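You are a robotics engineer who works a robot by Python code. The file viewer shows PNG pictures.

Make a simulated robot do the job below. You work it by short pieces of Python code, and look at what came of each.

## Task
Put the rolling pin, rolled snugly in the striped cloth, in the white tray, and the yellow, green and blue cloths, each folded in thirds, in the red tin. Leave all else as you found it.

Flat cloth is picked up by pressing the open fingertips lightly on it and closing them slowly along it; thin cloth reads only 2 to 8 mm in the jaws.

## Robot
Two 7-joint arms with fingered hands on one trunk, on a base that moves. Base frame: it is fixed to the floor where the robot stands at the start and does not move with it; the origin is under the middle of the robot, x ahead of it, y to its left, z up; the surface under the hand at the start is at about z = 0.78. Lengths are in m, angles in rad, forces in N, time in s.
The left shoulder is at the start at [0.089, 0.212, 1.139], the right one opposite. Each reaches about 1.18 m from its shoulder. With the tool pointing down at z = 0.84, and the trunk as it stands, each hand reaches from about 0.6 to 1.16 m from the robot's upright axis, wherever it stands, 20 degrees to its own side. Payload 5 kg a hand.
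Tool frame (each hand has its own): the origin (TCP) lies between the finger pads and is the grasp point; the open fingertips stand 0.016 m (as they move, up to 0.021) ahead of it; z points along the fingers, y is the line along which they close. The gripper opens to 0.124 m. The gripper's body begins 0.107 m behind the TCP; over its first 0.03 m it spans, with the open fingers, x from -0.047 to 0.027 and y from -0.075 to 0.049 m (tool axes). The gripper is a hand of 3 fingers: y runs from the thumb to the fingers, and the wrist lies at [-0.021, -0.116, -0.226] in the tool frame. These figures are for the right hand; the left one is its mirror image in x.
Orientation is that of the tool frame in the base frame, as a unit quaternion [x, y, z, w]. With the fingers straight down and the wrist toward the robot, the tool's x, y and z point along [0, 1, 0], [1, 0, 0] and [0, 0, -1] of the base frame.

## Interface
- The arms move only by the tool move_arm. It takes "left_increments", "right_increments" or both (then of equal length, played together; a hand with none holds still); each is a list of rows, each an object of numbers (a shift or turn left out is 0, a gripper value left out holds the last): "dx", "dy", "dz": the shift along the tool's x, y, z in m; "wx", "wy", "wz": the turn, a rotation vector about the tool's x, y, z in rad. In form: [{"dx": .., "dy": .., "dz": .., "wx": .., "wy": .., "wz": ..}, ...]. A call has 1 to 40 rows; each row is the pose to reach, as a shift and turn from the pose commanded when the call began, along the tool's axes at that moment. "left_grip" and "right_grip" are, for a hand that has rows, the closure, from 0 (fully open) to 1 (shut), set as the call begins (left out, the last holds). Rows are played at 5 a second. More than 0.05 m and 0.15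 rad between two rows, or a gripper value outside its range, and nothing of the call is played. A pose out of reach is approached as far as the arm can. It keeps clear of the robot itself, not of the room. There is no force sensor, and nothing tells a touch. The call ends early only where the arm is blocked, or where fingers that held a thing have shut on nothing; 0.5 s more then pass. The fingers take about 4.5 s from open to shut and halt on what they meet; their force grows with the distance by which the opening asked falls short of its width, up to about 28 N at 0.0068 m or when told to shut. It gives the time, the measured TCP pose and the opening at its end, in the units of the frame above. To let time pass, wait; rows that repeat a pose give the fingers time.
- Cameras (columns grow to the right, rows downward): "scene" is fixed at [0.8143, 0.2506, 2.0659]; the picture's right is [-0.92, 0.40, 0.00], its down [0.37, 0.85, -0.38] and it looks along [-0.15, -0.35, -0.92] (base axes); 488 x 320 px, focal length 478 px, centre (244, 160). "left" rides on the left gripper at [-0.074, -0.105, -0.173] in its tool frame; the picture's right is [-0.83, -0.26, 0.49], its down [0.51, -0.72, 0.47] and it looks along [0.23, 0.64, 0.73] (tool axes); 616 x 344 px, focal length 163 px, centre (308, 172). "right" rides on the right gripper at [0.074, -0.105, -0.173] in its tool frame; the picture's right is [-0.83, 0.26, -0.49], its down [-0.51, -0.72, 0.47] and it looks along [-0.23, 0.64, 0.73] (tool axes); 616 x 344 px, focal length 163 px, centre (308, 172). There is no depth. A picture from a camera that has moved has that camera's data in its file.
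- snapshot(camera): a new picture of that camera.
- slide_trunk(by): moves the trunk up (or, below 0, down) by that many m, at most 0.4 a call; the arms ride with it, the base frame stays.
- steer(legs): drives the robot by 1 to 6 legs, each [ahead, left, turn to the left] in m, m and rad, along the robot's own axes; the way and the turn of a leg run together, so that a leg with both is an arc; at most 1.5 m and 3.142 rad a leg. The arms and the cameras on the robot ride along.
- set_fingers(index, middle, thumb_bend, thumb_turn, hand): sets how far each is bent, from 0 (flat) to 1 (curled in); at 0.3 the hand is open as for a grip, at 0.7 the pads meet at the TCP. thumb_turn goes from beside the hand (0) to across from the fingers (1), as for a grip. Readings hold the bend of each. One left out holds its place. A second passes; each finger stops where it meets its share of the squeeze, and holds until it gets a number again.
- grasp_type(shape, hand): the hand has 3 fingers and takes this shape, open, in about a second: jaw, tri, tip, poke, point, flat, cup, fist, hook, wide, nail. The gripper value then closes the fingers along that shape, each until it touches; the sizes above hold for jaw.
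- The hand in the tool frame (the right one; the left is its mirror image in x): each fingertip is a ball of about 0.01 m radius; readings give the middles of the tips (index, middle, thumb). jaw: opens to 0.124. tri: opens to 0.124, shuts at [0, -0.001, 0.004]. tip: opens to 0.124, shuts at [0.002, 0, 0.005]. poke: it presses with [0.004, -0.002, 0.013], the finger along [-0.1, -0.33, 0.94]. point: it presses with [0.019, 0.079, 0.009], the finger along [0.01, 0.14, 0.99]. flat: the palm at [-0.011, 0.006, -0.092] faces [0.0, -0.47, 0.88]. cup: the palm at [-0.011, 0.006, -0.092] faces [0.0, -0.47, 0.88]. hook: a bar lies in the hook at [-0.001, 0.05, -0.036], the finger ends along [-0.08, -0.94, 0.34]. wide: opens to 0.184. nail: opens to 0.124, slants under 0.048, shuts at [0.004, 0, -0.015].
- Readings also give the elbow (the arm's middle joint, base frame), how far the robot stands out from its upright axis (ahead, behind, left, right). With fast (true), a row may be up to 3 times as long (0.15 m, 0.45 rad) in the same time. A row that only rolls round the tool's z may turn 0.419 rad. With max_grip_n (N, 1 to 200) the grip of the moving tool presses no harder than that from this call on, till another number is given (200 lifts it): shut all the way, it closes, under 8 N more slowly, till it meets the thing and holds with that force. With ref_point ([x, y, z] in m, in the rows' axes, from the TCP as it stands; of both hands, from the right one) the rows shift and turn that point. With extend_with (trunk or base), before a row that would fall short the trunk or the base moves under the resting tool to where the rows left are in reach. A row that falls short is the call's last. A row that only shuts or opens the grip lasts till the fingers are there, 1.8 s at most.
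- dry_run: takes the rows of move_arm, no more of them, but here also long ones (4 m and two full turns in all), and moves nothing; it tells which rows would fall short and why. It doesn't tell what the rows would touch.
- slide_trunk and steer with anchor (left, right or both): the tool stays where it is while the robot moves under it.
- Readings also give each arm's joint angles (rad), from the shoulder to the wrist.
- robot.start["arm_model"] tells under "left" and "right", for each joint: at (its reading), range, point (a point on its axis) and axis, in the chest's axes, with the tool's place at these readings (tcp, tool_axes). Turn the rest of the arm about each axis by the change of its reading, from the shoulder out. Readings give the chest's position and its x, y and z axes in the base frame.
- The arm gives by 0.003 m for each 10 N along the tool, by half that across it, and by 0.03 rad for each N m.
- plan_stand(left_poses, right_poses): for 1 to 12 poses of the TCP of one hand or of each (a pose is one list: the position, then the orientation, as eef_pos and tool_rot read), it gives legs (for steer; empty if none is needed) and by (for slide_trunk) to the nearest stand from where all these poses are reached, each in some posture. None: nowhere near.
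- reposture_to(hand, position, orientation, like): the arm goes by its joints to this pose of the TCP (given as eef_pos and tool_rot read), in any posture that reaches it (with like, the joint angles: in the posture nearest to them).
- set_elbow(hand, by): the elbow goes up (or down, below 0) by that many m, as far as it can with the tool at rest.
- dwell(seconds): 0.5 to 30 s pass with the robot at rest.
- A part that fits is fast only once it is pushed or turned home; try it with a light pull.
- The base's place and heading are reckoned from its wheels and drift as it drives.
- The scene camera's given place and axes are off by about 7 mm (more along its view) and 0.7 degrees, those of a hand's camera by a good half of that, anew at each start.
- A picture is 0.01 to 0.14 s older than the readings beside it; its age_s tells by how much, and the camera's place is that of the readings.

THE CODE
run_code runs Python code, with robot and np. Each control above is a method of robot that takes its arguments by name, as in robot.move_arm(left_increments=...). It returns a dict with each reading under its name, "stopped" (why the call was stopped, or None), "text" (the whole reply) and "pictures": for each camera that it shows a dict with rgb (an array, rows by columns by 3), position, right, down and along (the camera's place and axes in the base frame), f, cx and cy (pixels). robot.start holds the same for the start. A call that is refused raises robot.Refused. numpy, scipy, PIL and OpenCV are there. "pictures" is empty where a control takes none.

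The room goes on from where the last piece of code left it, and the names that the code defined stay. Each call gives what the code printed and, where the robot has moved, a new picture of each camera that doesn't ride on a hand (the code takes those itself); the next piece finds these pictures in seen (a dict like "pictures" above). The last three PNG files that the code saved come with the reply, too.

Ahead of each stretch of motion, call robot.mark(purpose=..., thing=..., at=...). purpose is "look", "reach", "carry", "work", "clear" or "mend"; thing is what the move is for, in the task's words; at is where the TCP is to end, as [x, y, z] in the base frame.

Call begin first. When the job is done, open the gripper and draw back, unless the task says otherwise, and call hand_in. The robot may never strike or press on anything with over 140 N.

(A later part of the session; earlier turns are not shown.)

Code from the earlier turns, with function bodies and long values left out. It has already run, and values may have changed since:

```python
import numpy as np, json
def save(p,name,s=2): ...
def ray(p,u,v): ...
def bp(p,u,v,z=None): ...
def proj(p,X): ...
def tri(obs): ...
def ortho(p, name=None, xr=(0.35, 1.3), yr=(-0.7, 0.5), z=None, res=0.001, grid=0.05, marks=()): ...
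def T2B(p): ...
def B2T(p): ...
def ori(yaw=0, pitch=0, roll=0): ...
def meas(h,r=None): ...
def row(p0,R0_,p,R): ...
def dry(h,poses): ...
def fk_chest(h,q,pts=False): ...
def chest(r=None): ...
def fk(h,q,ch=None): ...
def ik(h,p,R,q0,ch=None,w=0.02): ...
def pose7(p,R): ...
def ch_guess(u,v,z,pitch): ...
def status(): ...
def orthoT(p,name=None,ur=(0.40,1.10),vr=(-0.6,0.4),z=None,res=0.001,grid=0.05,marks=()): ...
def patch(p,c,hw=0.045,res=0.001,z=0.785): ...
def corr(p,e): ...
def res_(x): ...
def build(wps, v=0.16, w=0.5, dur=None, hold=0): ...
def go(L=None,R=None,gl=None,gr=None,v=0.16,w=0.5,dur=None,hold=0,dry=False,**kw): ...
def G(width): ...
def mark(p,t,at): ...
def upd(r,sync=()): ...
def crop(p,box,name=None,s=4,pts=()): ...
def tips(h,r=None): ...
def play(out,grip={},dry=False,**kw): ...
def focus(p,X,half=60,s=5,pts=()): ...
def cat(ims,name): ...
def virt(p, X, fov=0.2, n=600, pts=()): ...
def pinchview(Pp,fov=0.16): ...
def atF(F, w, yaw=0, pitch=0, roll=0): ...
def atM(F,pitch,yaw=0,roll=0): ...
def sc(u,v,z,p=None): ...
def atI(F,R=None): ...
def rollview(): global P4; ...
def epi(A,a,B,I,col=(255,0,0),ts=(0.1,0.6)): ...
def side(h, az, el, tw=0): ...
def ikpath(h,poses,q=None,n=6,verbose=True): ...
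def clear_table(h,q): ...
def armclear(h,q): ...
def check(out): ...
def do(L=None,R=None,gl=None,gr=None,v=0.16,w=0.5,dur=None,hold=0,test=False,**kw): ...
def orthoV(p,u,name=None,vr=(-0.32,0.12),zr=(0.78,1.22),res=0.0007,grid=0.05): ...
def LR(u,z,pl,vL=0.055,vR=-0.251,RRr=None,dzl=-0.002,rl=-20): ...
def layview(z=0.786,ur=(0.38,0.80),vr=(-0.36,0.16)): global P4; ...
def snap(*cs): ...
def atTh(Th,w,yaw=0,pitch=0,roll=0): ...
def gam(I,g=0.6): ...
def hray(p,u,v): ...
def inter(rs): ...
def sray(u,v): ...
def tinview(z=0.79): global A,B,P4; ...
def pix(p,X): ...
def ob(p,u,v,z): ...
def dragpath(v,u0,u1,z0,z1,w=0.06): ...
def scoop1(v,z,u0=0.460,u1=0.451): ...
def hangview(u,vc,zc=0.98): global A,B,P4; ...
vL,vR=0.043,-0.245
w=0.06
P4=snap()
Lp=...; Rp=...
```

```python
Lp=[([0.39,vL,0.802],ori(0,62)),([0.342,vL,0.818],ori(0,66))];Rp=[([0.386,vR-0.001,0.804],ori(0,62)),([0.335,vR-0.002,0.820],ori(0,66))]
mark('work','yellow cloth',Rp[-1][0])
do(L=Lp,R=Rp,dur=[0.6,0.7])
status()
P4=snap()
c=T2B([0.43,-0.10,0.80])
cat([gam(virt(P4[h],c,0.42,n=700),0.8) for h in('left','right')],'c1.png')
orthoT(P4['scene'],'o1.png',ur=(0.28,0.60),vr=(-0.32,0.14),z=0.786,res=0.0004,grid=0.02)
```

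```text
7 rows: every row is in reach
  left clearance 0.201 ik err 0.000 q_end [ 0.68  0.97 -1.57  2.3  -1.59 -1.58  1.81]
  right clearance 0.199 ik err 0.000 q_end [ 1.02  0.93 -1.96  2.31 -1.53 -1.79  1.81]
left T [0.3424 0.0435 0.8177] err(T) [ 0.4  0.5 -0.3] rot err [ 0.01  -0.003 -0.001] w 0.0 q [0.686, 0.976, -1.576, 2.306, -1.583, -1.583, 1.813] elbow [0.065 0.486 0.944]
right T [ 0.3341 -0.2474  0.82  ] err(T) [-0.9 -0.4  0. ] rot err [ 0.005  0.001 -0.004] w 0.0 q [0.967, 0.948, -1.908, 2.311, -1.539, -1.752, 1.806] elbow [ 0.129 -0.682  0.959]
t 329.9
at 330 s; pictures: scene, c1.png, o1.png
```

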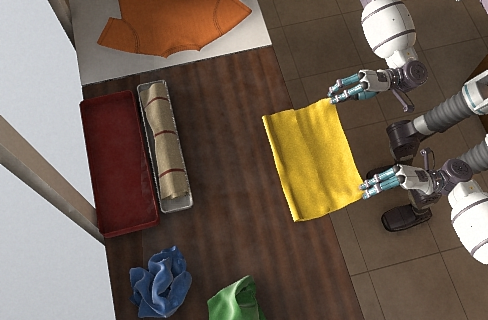

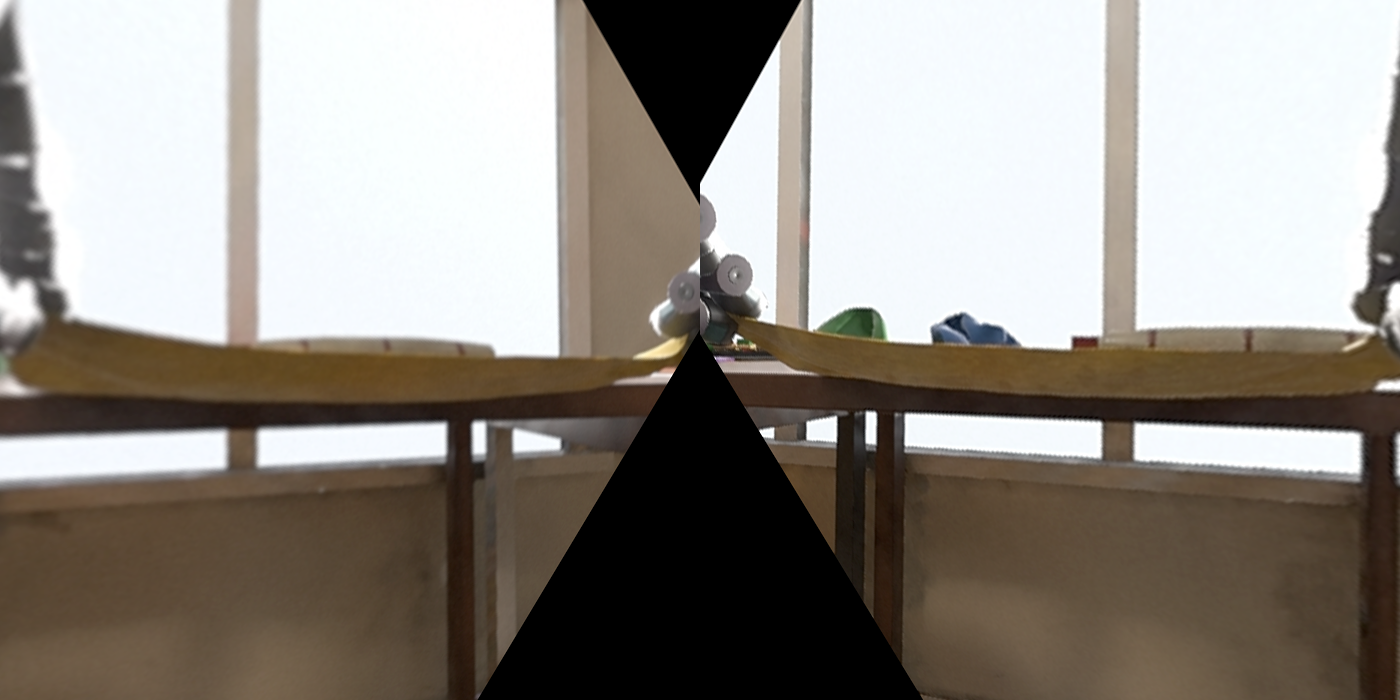

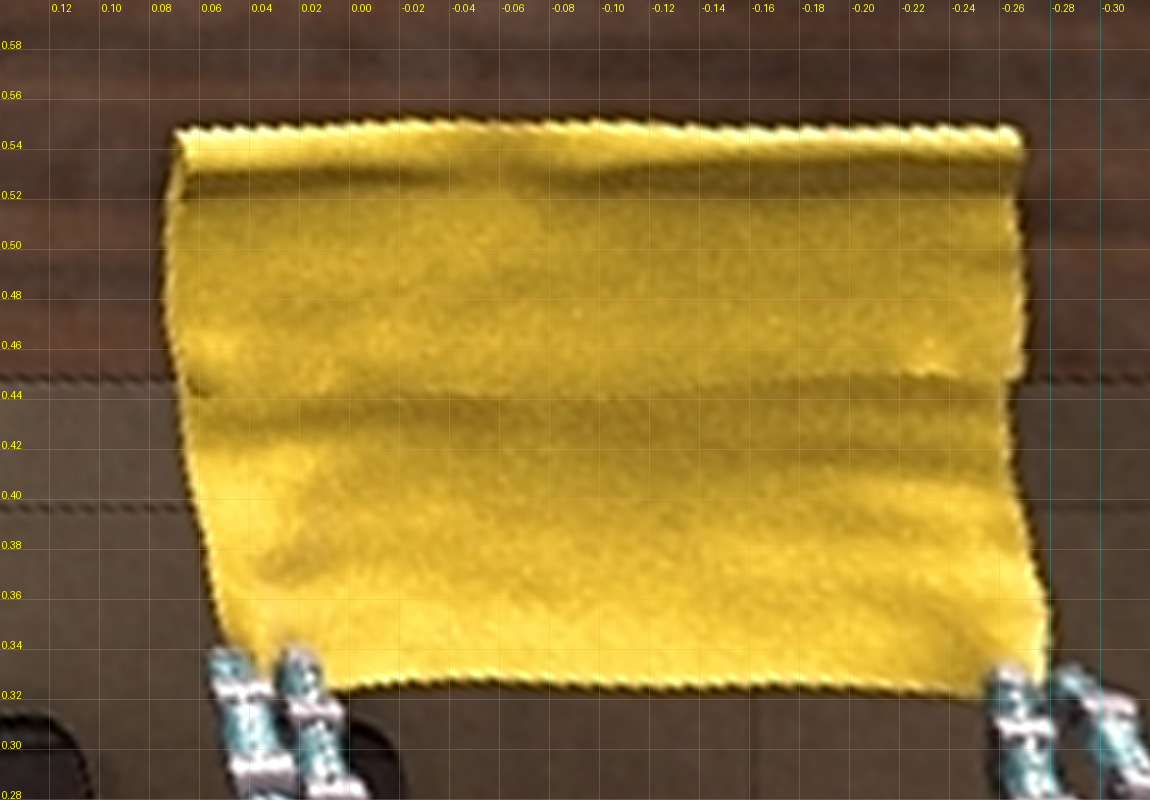

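```python
PL=[(0.332,0.821,66),(0.364,0.862,65),(0.424,0.887,59),(0.474,0.873,42),(0.502,0.847,16),(0.511,0.822,-10)]
PR=[(0.324,0.823,66),(0.360,0.868,65),(0.424,0.894,59),(0.478,0.879,42),(0.509,0.850,16),(0.519,0.823,-10)]
Lp=[([u,vL+0.002*i,z],ori(0,p)) for i,(u,z,p) in enumerate(PL)];Rp=[([u,vR-0.002+0.002*i,z],ori(0,p)) for i,(u,z,p) in enumerate(PR)]
mark('work','yellow cloth',Rp[-1][0])
do(L=Lp,R=Rp,dur=[0.3,0.55,0.6,0.65,0.75,0.75])
status()
layview(0.795,(0.38,0.62),(-0.34,0.14))
pinchview(P4,0.16)
```

```text
19 rows: every row is in reach
  left clearance 0.186 ik err 0.010 q_end [ 1.33  0.94 -1.17  2.24  0.69 -1.49  1.2 ]
  right clearance 0.189 ik err 0.008 q_end [ 1.48  0.9  -1.33  2.21  0.71 -1.46  1.27]
left T [0.5119 0.0536 0.8208] err(T) [ 0.9  0.6 -1.2] rot err [ 0.006 -0.003  0.008] w 0.0 q [1.316, 0.934, -1.152, 2.229, 0.693, -1.484, 1.183] elbow [0.245 0.473 1.038]
right T [ 0.5183 -0.2369  0.8228] err(T) [-0.7  0.1 -0.2] rot err [-0.003 -0.001 -0.003] w 0.0 q [1.504, 0.902, -1.361, 2.208, 0.717, -1.442, 1.281] elbow [ 0.276 -0.669  1.073]
t 334.3
at 335 s; pictures: scene, o3.png, c1.png, c2.png
```

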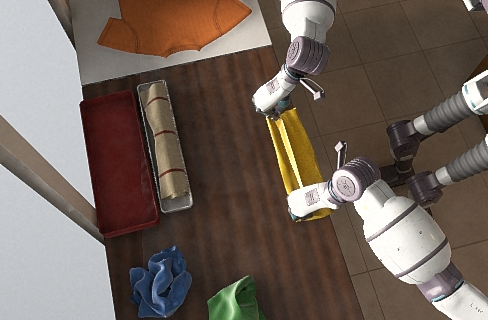

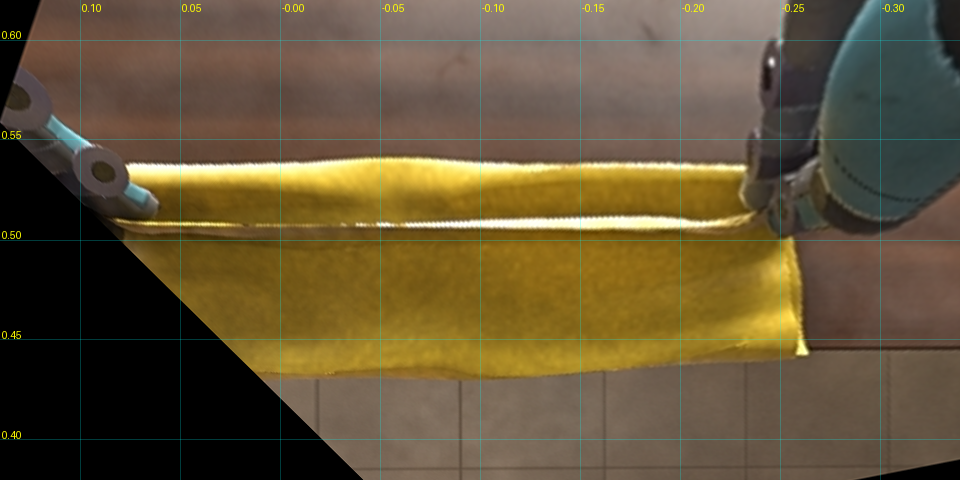

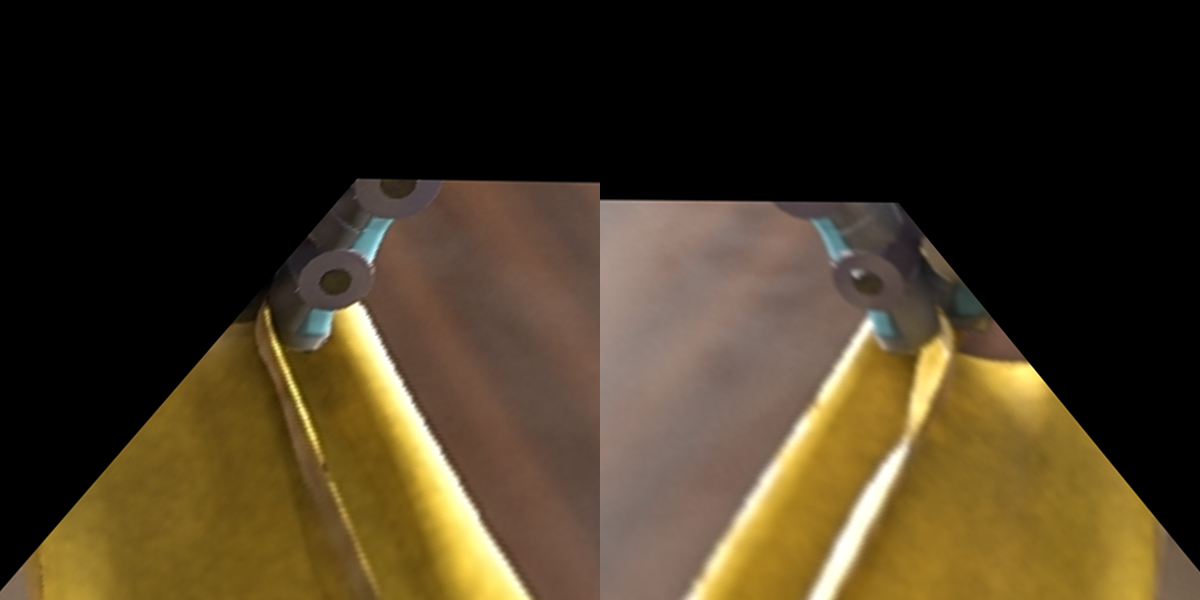

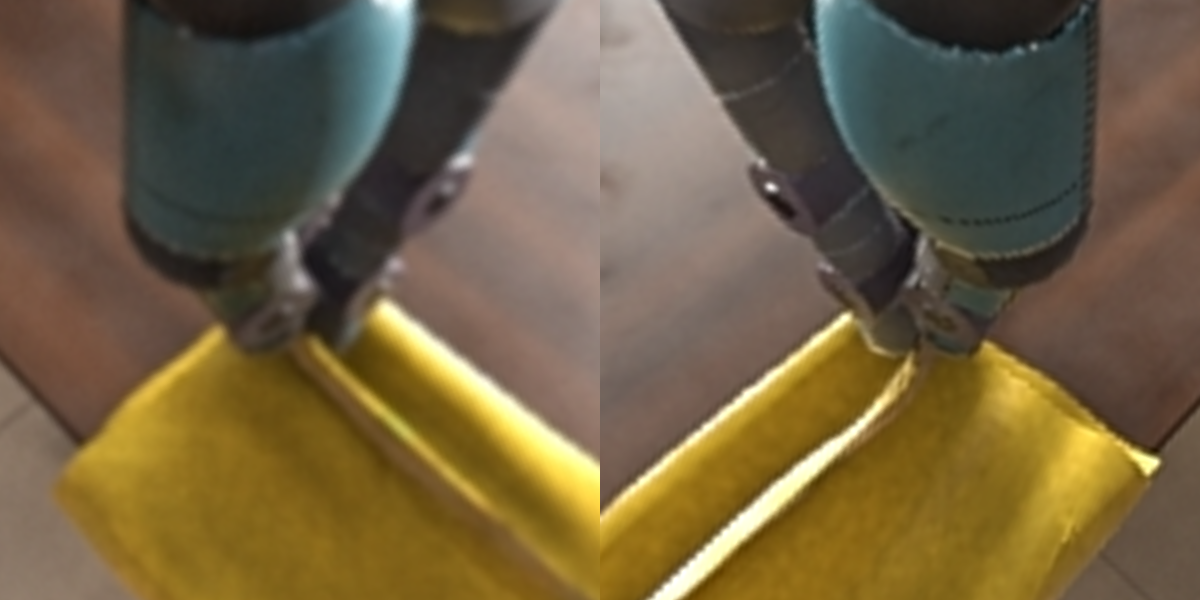

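```python
vL,vR=0.053,-0.237
do(L=[([0.519,vL,0.818],ori(0,-24))],R=[([0.524,vR,0.818],ori(0,-24))],dur=[0.6])
w=0.05
def rel(v,du,dz):
    return [([0.524+du,v,0.819+dz],ori(0,-21)),([0.556+du,v,0.817+dz],ori(0,-9)),([0.582+du,v,0.820+dz],ori(0,-1)),([0.570,v,0.852],ori(0,6)),([0.50,v,0.848],ori(0,20)),atF([0.472,v,0.826],w,0,42)]
Lp=rel(vL,0,0.0);Rp=rel(vR,0.004,0.0)
mark('reach','yellow cloth',Rp[-1][0])
do(L=Lp,R=Rp,gl=G(w),gr=G(w),dur=[0.45,0.55,0.45,0.4,0.6,0.8])
status()
P4=snap();pinchview(P4,0.16)
orthoT(P4['scene'],'o1.png',ur=(0.38,0.60),vr=(-0.32,0.14),z=0.79,res=0.0004,grid=0.02)
```

```text
3 rows: every row is in reach
  left clearance 0.188 ik err 0.000 q_end [ 1.37  0.86 -1.13  2.07  0.95 -1.58  1.09]
  right clearance 0.203 ik err 0.000 q_end [ 1.54  0.84 -1.33  2.05  1.   -1.5   1.16]
17 rows: every row is in reach
  left clearance 0.176 ik err 0.001 q_end [ 0.88  1.02 -1.42  2.41 -0.86 -1.39  1.66]
  right clearance 0.187 ik err 0.000 q_end [ 1.1   0.97 -1.66  2.4  -0.83 -1.5   1.71]
left T [0.4433 0.0532 0.8046] err(T) [ 0.7  0.2 -1. ] rot err [ 0.002 -0.002 -0.002] w 0.0496 q [0.864, 1.025, -1.396, 2.407, -0.859, -1.381, 1.662] elbow [0.115 0.5   0.98 ]
right T [ 0.442  -0.2368  0.8055] err(T) [-0.6  0.2 -0.1] rot err [ 0.002 -0.003  0.   ] w 0.0496 q [1.098, 0.97, -1.651, 2.4, -0.827, -1.501, 1.703] elbow [ 0.166 -0.689  0.99 ]
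t 342.7
at 343 s; pictures: scene, c1.png, c2.png, o1.png
```

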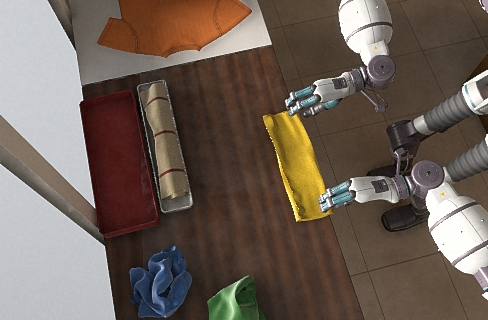

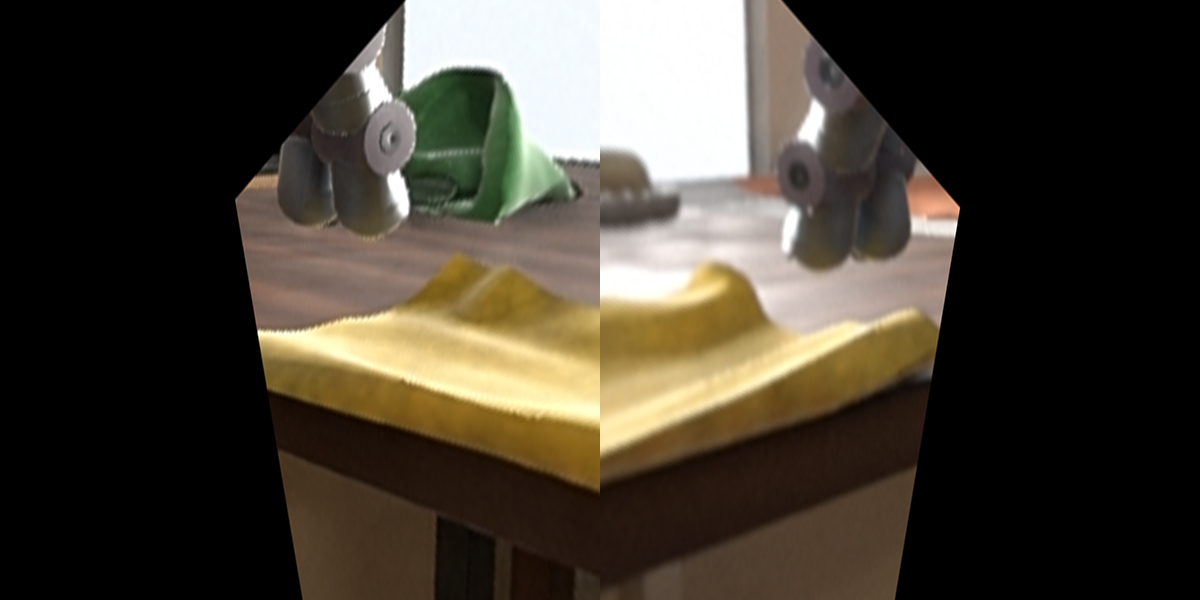

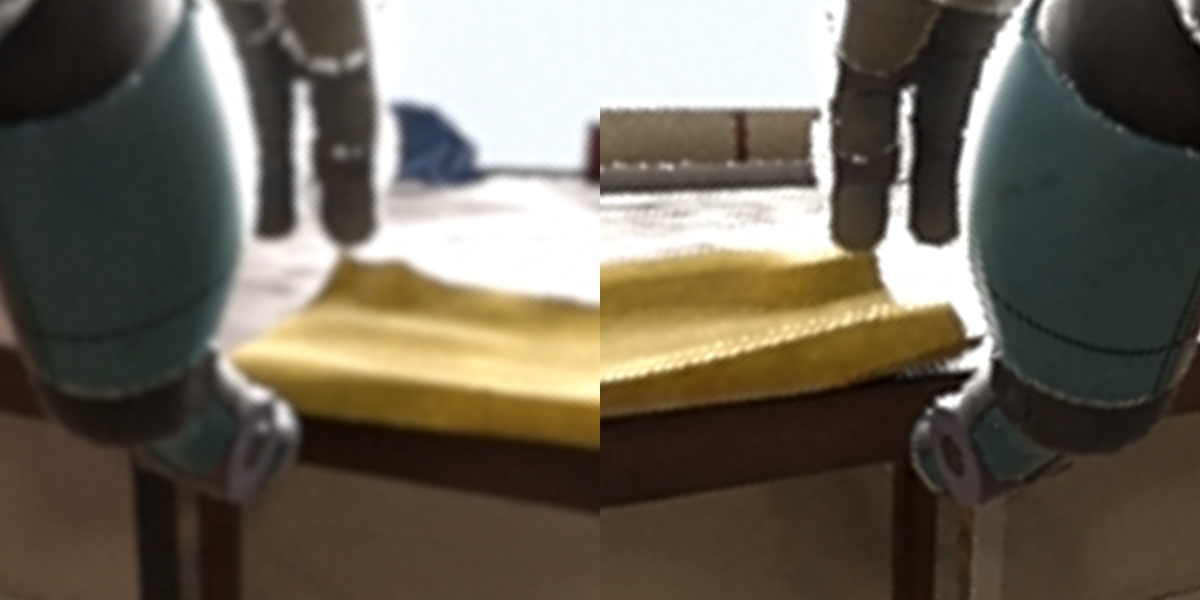

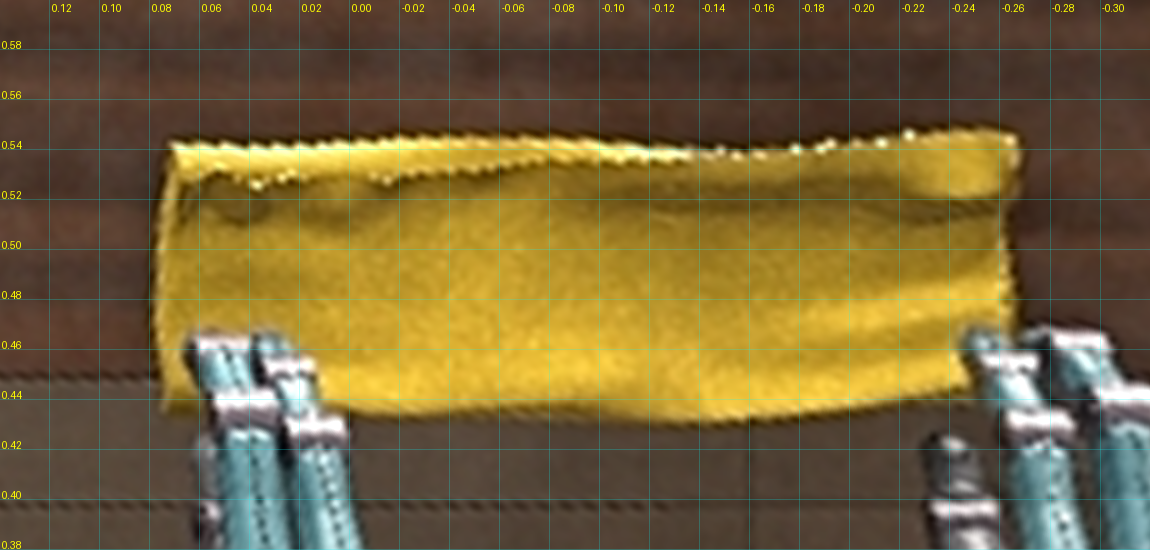

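```python
w=0.05
Lp=[atF([0.467,vL,0.803],w,0,44),atF([0.466,vL,0.7897],w,0,45),atF([0.460,vL,0.7895],w,0,49)]
Rp=[atF([0.478,vR,0.806],w,0,42),atF([0.479,vR,0.7925],w,0,42),atF([0.461,vR,0.7922],w,0,49)]
do(L=Lp,R=Rp,dur=[0.4,0.4,0.55])
status()
def scoop2(v,z,u0=0.460,u1=0.451):
    return [atF([u0+(u1-u0)*f,v,z],w_,0,p) for f,w_,p in((0.5,0.034,54),(1,0.022,58))]
do(L=scoop2(vL,0.790),R=scoop2(vR,0.7928,0.461,0.451),gl=G(0.024),gr=G(0.024),dur=[0.45,0.5])
status()
for h in('left','right'): print(h,[np.round(B2T(t),4) for t in tips(h)])
P4=snap();pinchview(P4,0.12)
orthoT(P4['scene'],'o1.png',ur=(0.38,0.60),vr=(-0.32,0.14),z=0.79,res=0.0004,grid=0.02)
```

```text
7 rows: every row is in reach
  left clearance 0.185 ik err 0.000 q_end [ 0.8   0.98 -1.45  2.28 -1.11 -1.39  1.79]
  right clearance 0.175 ik err 0.000 q_end [ 1.03  0.93 -1.7   2.28 -1.05 -1.52  1.81]
left T [0.4337 0.0532 0.7667] err(T) [0.4 0.2 1. ] rot err [ 0.001 -0.002 -0.002] w 0.0515 q [0.803, 0.986, -1.45, 2.281, -1.103, -1.391, 1.791] elbow [0.102 0.489 0.958]
right T [ 0.4336 -0.2371  0.7709] err(T) [-0.8 -0.1  2.5] rot err [-0.004  0.     0.006] w 0.0495 q [1.033, 0.937, -1.703, 2.281, -1.056, -1.52, 1.813] elbow [ 0.155 -0.678  0.967]
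t 344.6
5 rows: every row is in reach
  left clearance 0.189 ik err 0.000 q_end [ 0.79  0.96 -1.47  2.21 -1.3  -1.43  1.86]
  right clearance 0.189 ik err 0.000 q_end [ 1.01  0.91 -1.73  2.21 -1.24 -1.56  1.86]
left T [0.4369 0.0531 0.7736] err(T) [ 1.1  0.1 -0.6] rot err [ 0.009  0.    -0.002] w 0.0303 q [0.777, 0.962, -1.459, 2.215, -1.288, -1.424, 1.861] elbow [0.097 0.482 0.948]
right T [ 0.4355 -0.2373  0.7779] err(T) [-0.3 -0.3  0.9] rot err [ 0.004 -0.003  0.002] w 0.0274 q [1.016, 0.913, -1.73, 2.215, -1.232, -1.566, 1.862] elbow [ 0.154 -0.671  0.958]
t 346.3
left [array([0.4535, 0.0458, 0.7918]), array([0.4531, 0.0697, 0.7911]), array([0.4288, 0.0522, 0.7565])]
right [array([ 0.4518, -0.2296,  0.7949]), array([ 0.4515, -0.2531,  0.7947]), array([ 0.4268, -0.2373,  0.7587])]
at 347 s; pictures: scene, c1.png, c2.png, o1.png
```

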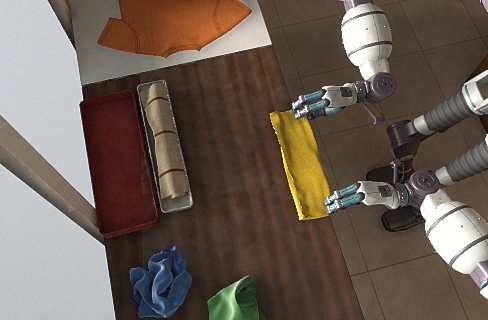

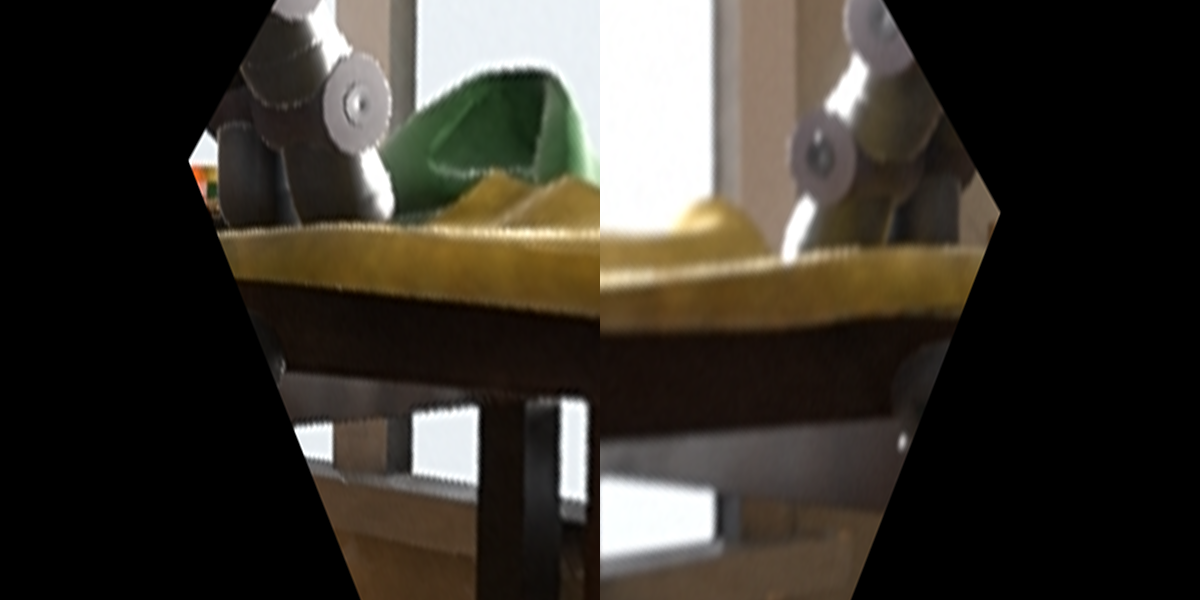

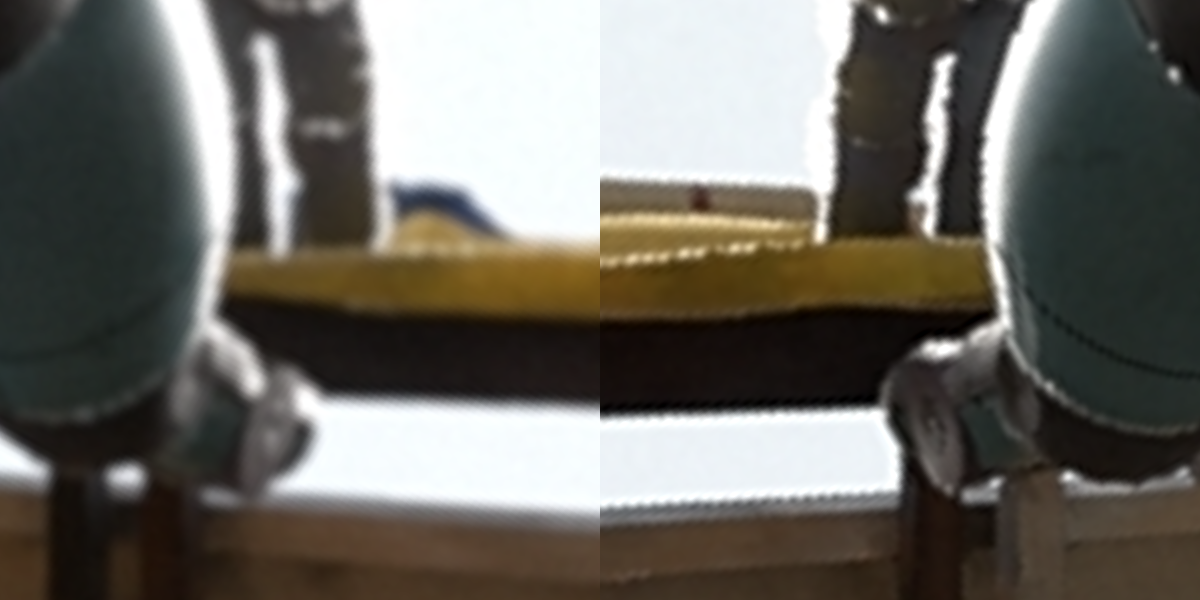

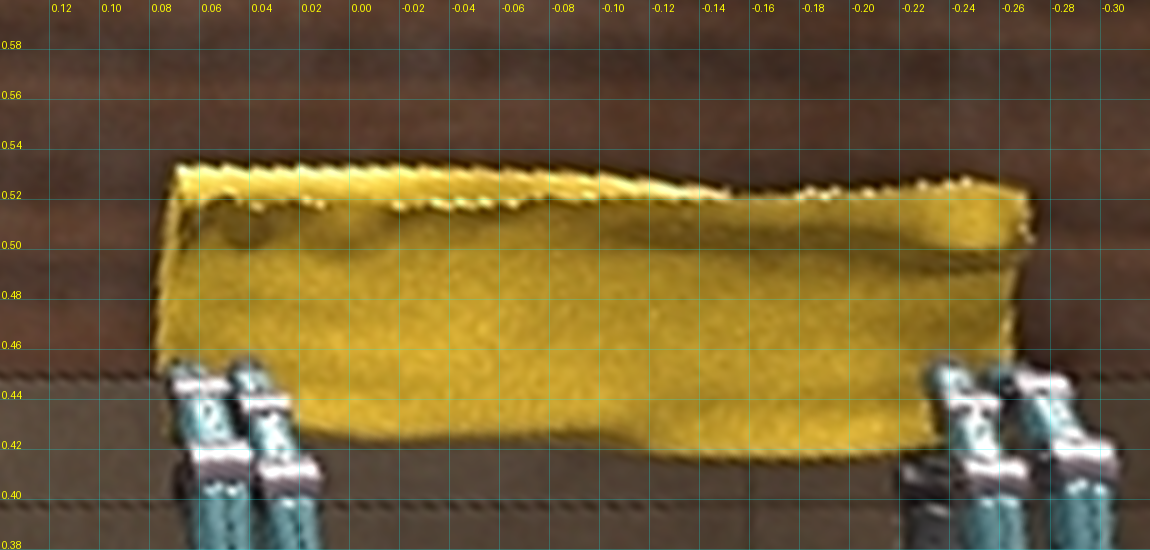

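```python
Lp=[atF([0.451,vL,0.7935],0.012,0,55),atF([0.449,vL,0.7935],0.002,0,50)]
Rp=[atF([0.450,vR,0.7965],0.011,0,55),atF([0.448,vR,0.7965],0.002,0,50)]
do(L=Lp,R=Rp,gl=1,gr=1,dur=[0.35,0.4],hold=3,max_grip_n=25)
status()
dv=0.29
path=[(0.455,0.83,52,0.053),(0.53,0.905,52,0.04),(0.70,0.975,50,-0.015),(0.90,0.975,50,-0.066),(1.0,0.935,50,-0.0745)]
Lp=[([u,v,z+0.001],ori(-i,p)) for i,(u,z,p,v) in enumerate(path)];Rp=[([u+0.0007*i,v-dv,z],ori(0,p)) for i,(u,z,p,v) in enumerate(path)]
mark('carry','yellow cloth',[0.953,-0.3645,0.826])
do(L=Lp,R=Rp,dur=[0.5,0.65,0.95,1.0,0.9])
status()
tinview(0.85)
```

```text
7 rows: every row is in reach
  left clearance 0.188 ik err 0.000 q_end [ 0.81  1.   -1.43  2.31 -1.1  -1.39  1.77]
  right clearance 0.189 ik err 0.000 q_end [ 1.05  0.95 -1.7   2.31 -1.05 -1.53  1.79]
left T [0.4374 0.053  0.7887] err(T) [-0.7 -0.   1.1] rot err [ 0.003 -0.001 -0.001] w 0.0 q [0.817, 0.998, -1.44, 2.32, -1.093, -1.396, 1.765] elbow [0.105 0.493 0.964]
right T [ 0.4346 -0.2366  0.7931] err(T) [-2.6  0.4  2.5] rot err [ 0.002 -0.001  0.002] w 0.0 q [1.044, 0.948, -1.691, 2.323, -1.049, -1.524, 1.78] elbow [ 0.156 -0.682  0.973]
t 349.4
20 rows: every row is in reach
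  left clearance 0.132 ik err 0.000 q_end [ 1.54  0.35 -1.2   1.17 -0.46 -0.68  1.55]
  right clearance 0.140 ik err 0.000 q_end [ 1.61  0.65 -1.34  1.2  -0.48 -0.54  1.8 ]
left T [ 1.0024 -0.0751  0.9339] err(T) [ 2.4 -0.6 -2.1] rot err [ 0.006 -0.002 -0.004] w 0.0 q [1.536, 0.346, -1.185, 1.168, -0.45, -0.672, 1.538] elbow [0.411 0.238 1.02 ]
right T [ 1.0033 -0.3626  0.9351] err(T) [0.5 1.9 0.1] rot err [0.003 0.002 0.   ] w 0.0 q [1.62, 0.648, -1.347, 1.206, -0.464, -0.541, 1.794] elbow [ 0.365 -0.576  1.074]
t 354.1
at 355 s; pictures: scene, c1.png, o1.png
```

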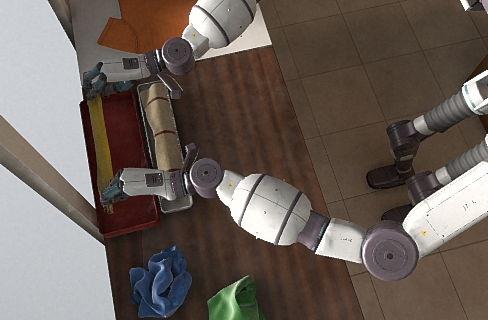

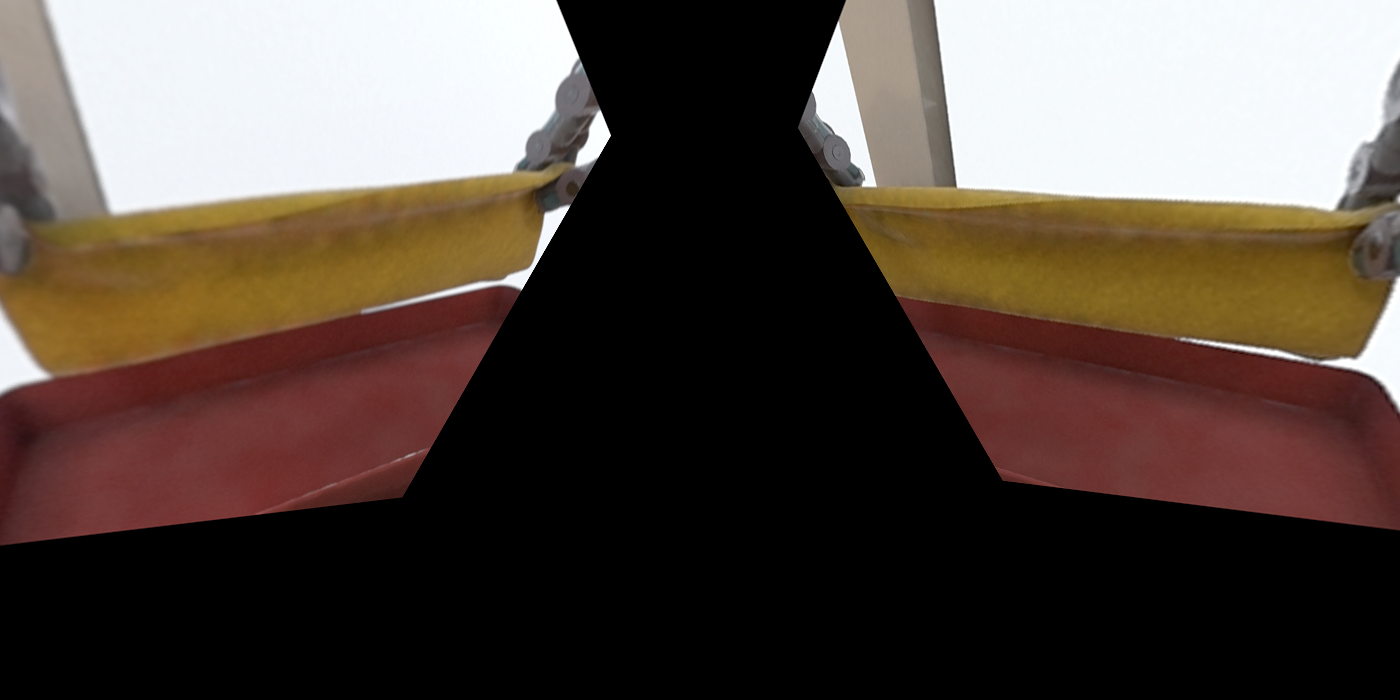

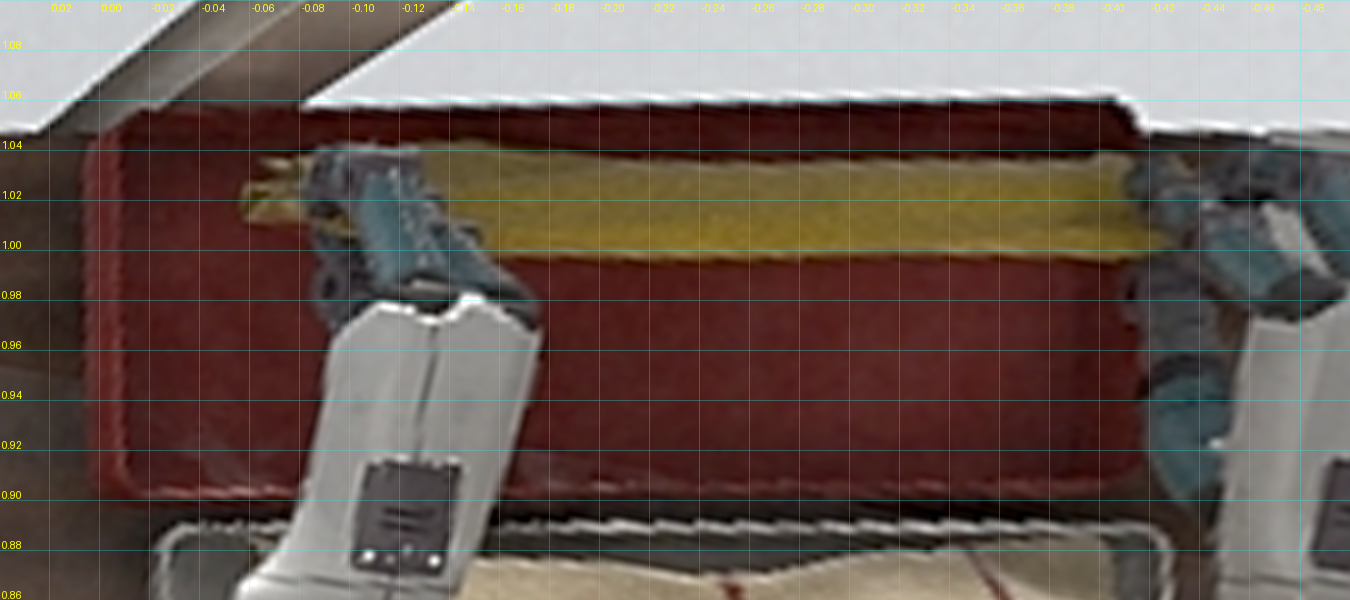

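```python
vL,vR=-0.0745,-0.3645
path=[(1.016,0.897,50),(1.016,0.877,50),(0.994,0.863,44),(0.967,0.843,32),(0.950,0.825,20)]
Lp=[([u-0.001,vL,z+0.001],ori(-4,p)) for u,z,p in path];Rp=[([u+0.003,vR,z],ori(0,p)) for u,z,p in path]
do(L=Lp,R=Rp,dur=[0.5,0.35,0.5,0.6,0.6])
status()
tinview(0.795)
cat([gam(virt(P4['right'],T2B([0.96,-0.34,0.81]),0.16,n=700),0.7),gam(virt(P4['left'],T2B([0.96,-0.09,0.81]),0.16,n=700),0.7)],'c2.png')
```

```text
13 rows: every row is in reach
  left clearance 0.082 ik err 0.000 q_end [ 1.63  0.35 -1.34  1.14  0.34 -0.81  1.09]
  right clearance 0.081 ik err 0.000 q_end [ 1.87  0.63 -1.79  1.17  0.52 -0.53  1.29]
left T [ 0.9497 -0.0762  0.8235] err(T) [ 0.7 -1.7 -2.5] rot err [ 0.002 -0.011  0.004] w 0.0 q [1.627, 0.351, -1.339, 1.131, 0.347, -0.791, 1.084] elbow [0.427 0.239 1.054]
right T [ 0.9527 -0.3629  0.8247] err(T) [-0.3  1.6 -0.3] rot err [-0.001  0.007 -0.003] w 0.0 q [1.854, 0.632, -1.768, 1.166, 0.522, -0.527, 1.274] elbow [ 0.394 -0.57   1.149]
t 357.7
at 358 s; pictures: scene, c1.png, o1.png, c2.png
```

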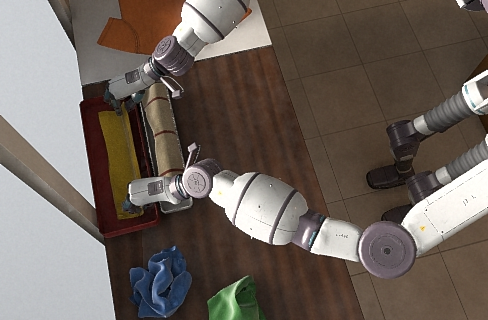

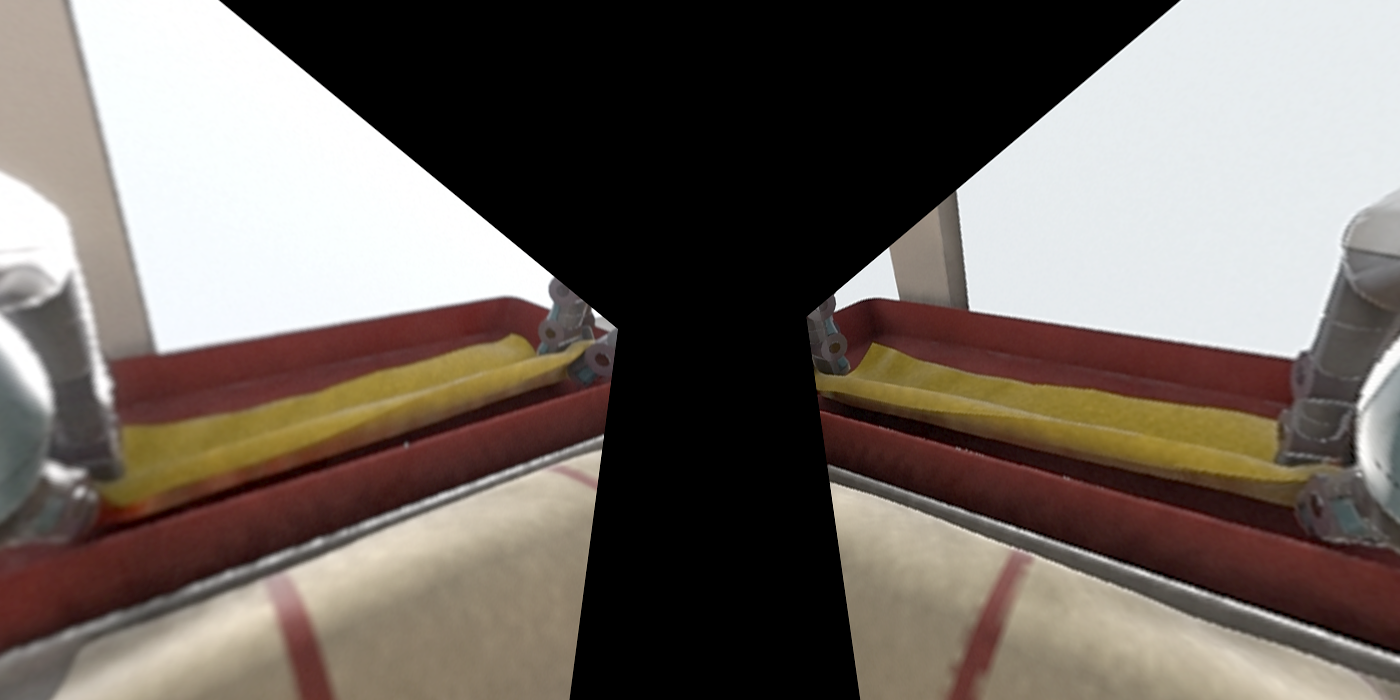

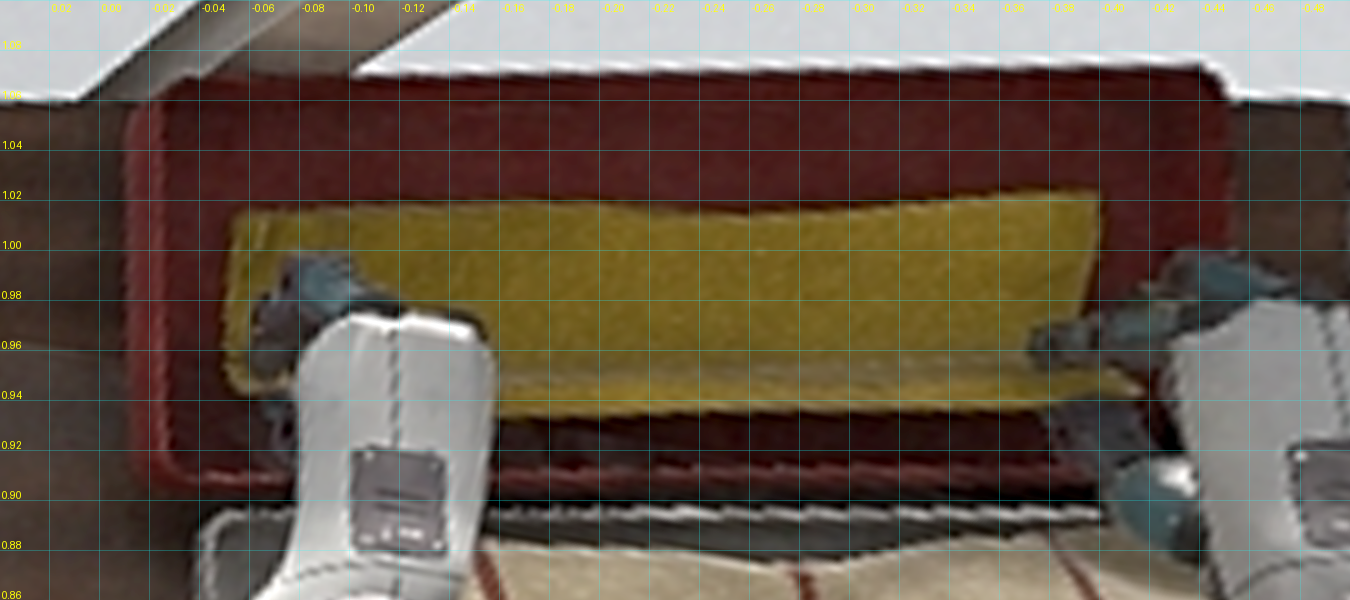

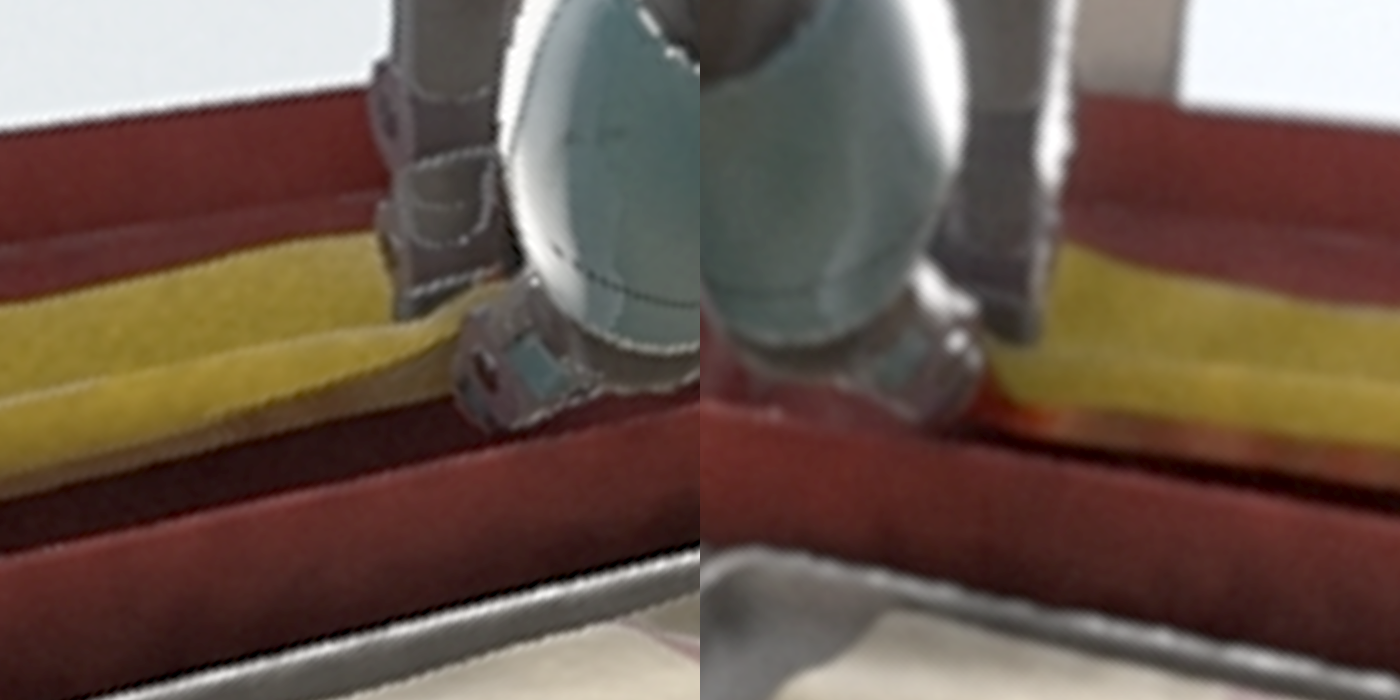

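```python
do(L=[([0.964,vL,0.8145],ori(-4,14))],R=[([0.966,vR,0.813],ori(0,14))],dur=[0.6])
Lp=[([0.968,vL+0.002,0.8155],ori(-4,13)),([0.966,vL+0.026,0.820],ori(-4,12)),([0.955,vL+0.032,0.855],ori(-4,10)),([0.90,vL+0.05,0.95],ori(-3,6))]
Rp=[([0.970,vR-0.002,0.814],ori(0,13)),([0.968,vR-0.027,0.819],ori(0,12)),([0.957,vR-0.033,0.855],ori(0,10)),([0.89,vR+0.0,0.96],ori(0,6))]
mark('clear','yellow cloth',Rp[-1][0])
do(L=Lp,R=Rp,gl=G(0.02),gr=G(0.02),dur=[0.65,0.5,0.45,0.8])
status()
tinview(0.795)
gam(orthoT(P4['right'],None,ur=(0.86,1.10),vr=(-0.50,0.04),z=0.797,res=0.0004,grid=0.02),0.7).save('o3.png')
```

```text
3 rows: every row is in reach
  left clearance 0.146 ik err 0.000 q_end [ 1.67  0.29 -1.35  0.99  0.52 -0.8   0.94]
  right clearance 0.145 ik err 0.000 q_end [ 1.89  0.56 -1.84  1.03  0.84 -0.51  1.04]
12 rows: every row is in reach
  left clearance 0.150 ik err 0.000 q_end [ 1.8   0.48 -1.3   1.31  0.77 -1.12  0.85]
  right clearance 0.148 ik err 0.000 q_end [ 2.16  0.72 -1.89  1.36  1.12 -0.78  0.91]
left T [ 0.9016 -0.0242  0.9469] err(T) [ 1.6  0.3 -3.1] rot err [ 0.002 -0.004 -0.002] w 0.0211 q [1.801, 0.48, -1.312, 1.309, 0.78, -1.112, 0.857] elbow [0.432 0.297 1.135]
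right T [ 0.8895 -0.3633  0.9587] err(T) [-0.5  1.2 -1.3] rot err [-0.     0.002 -0.   ] w 0.0223 q [2.169, 0.716, -1.908, 1.37, 1.121, -0.777, 0.925] elbow [ 0.378 -0.604  1.269]
t 362.6
at 363 s; pictures: scene, c1.png, o1.png, o3.png
```

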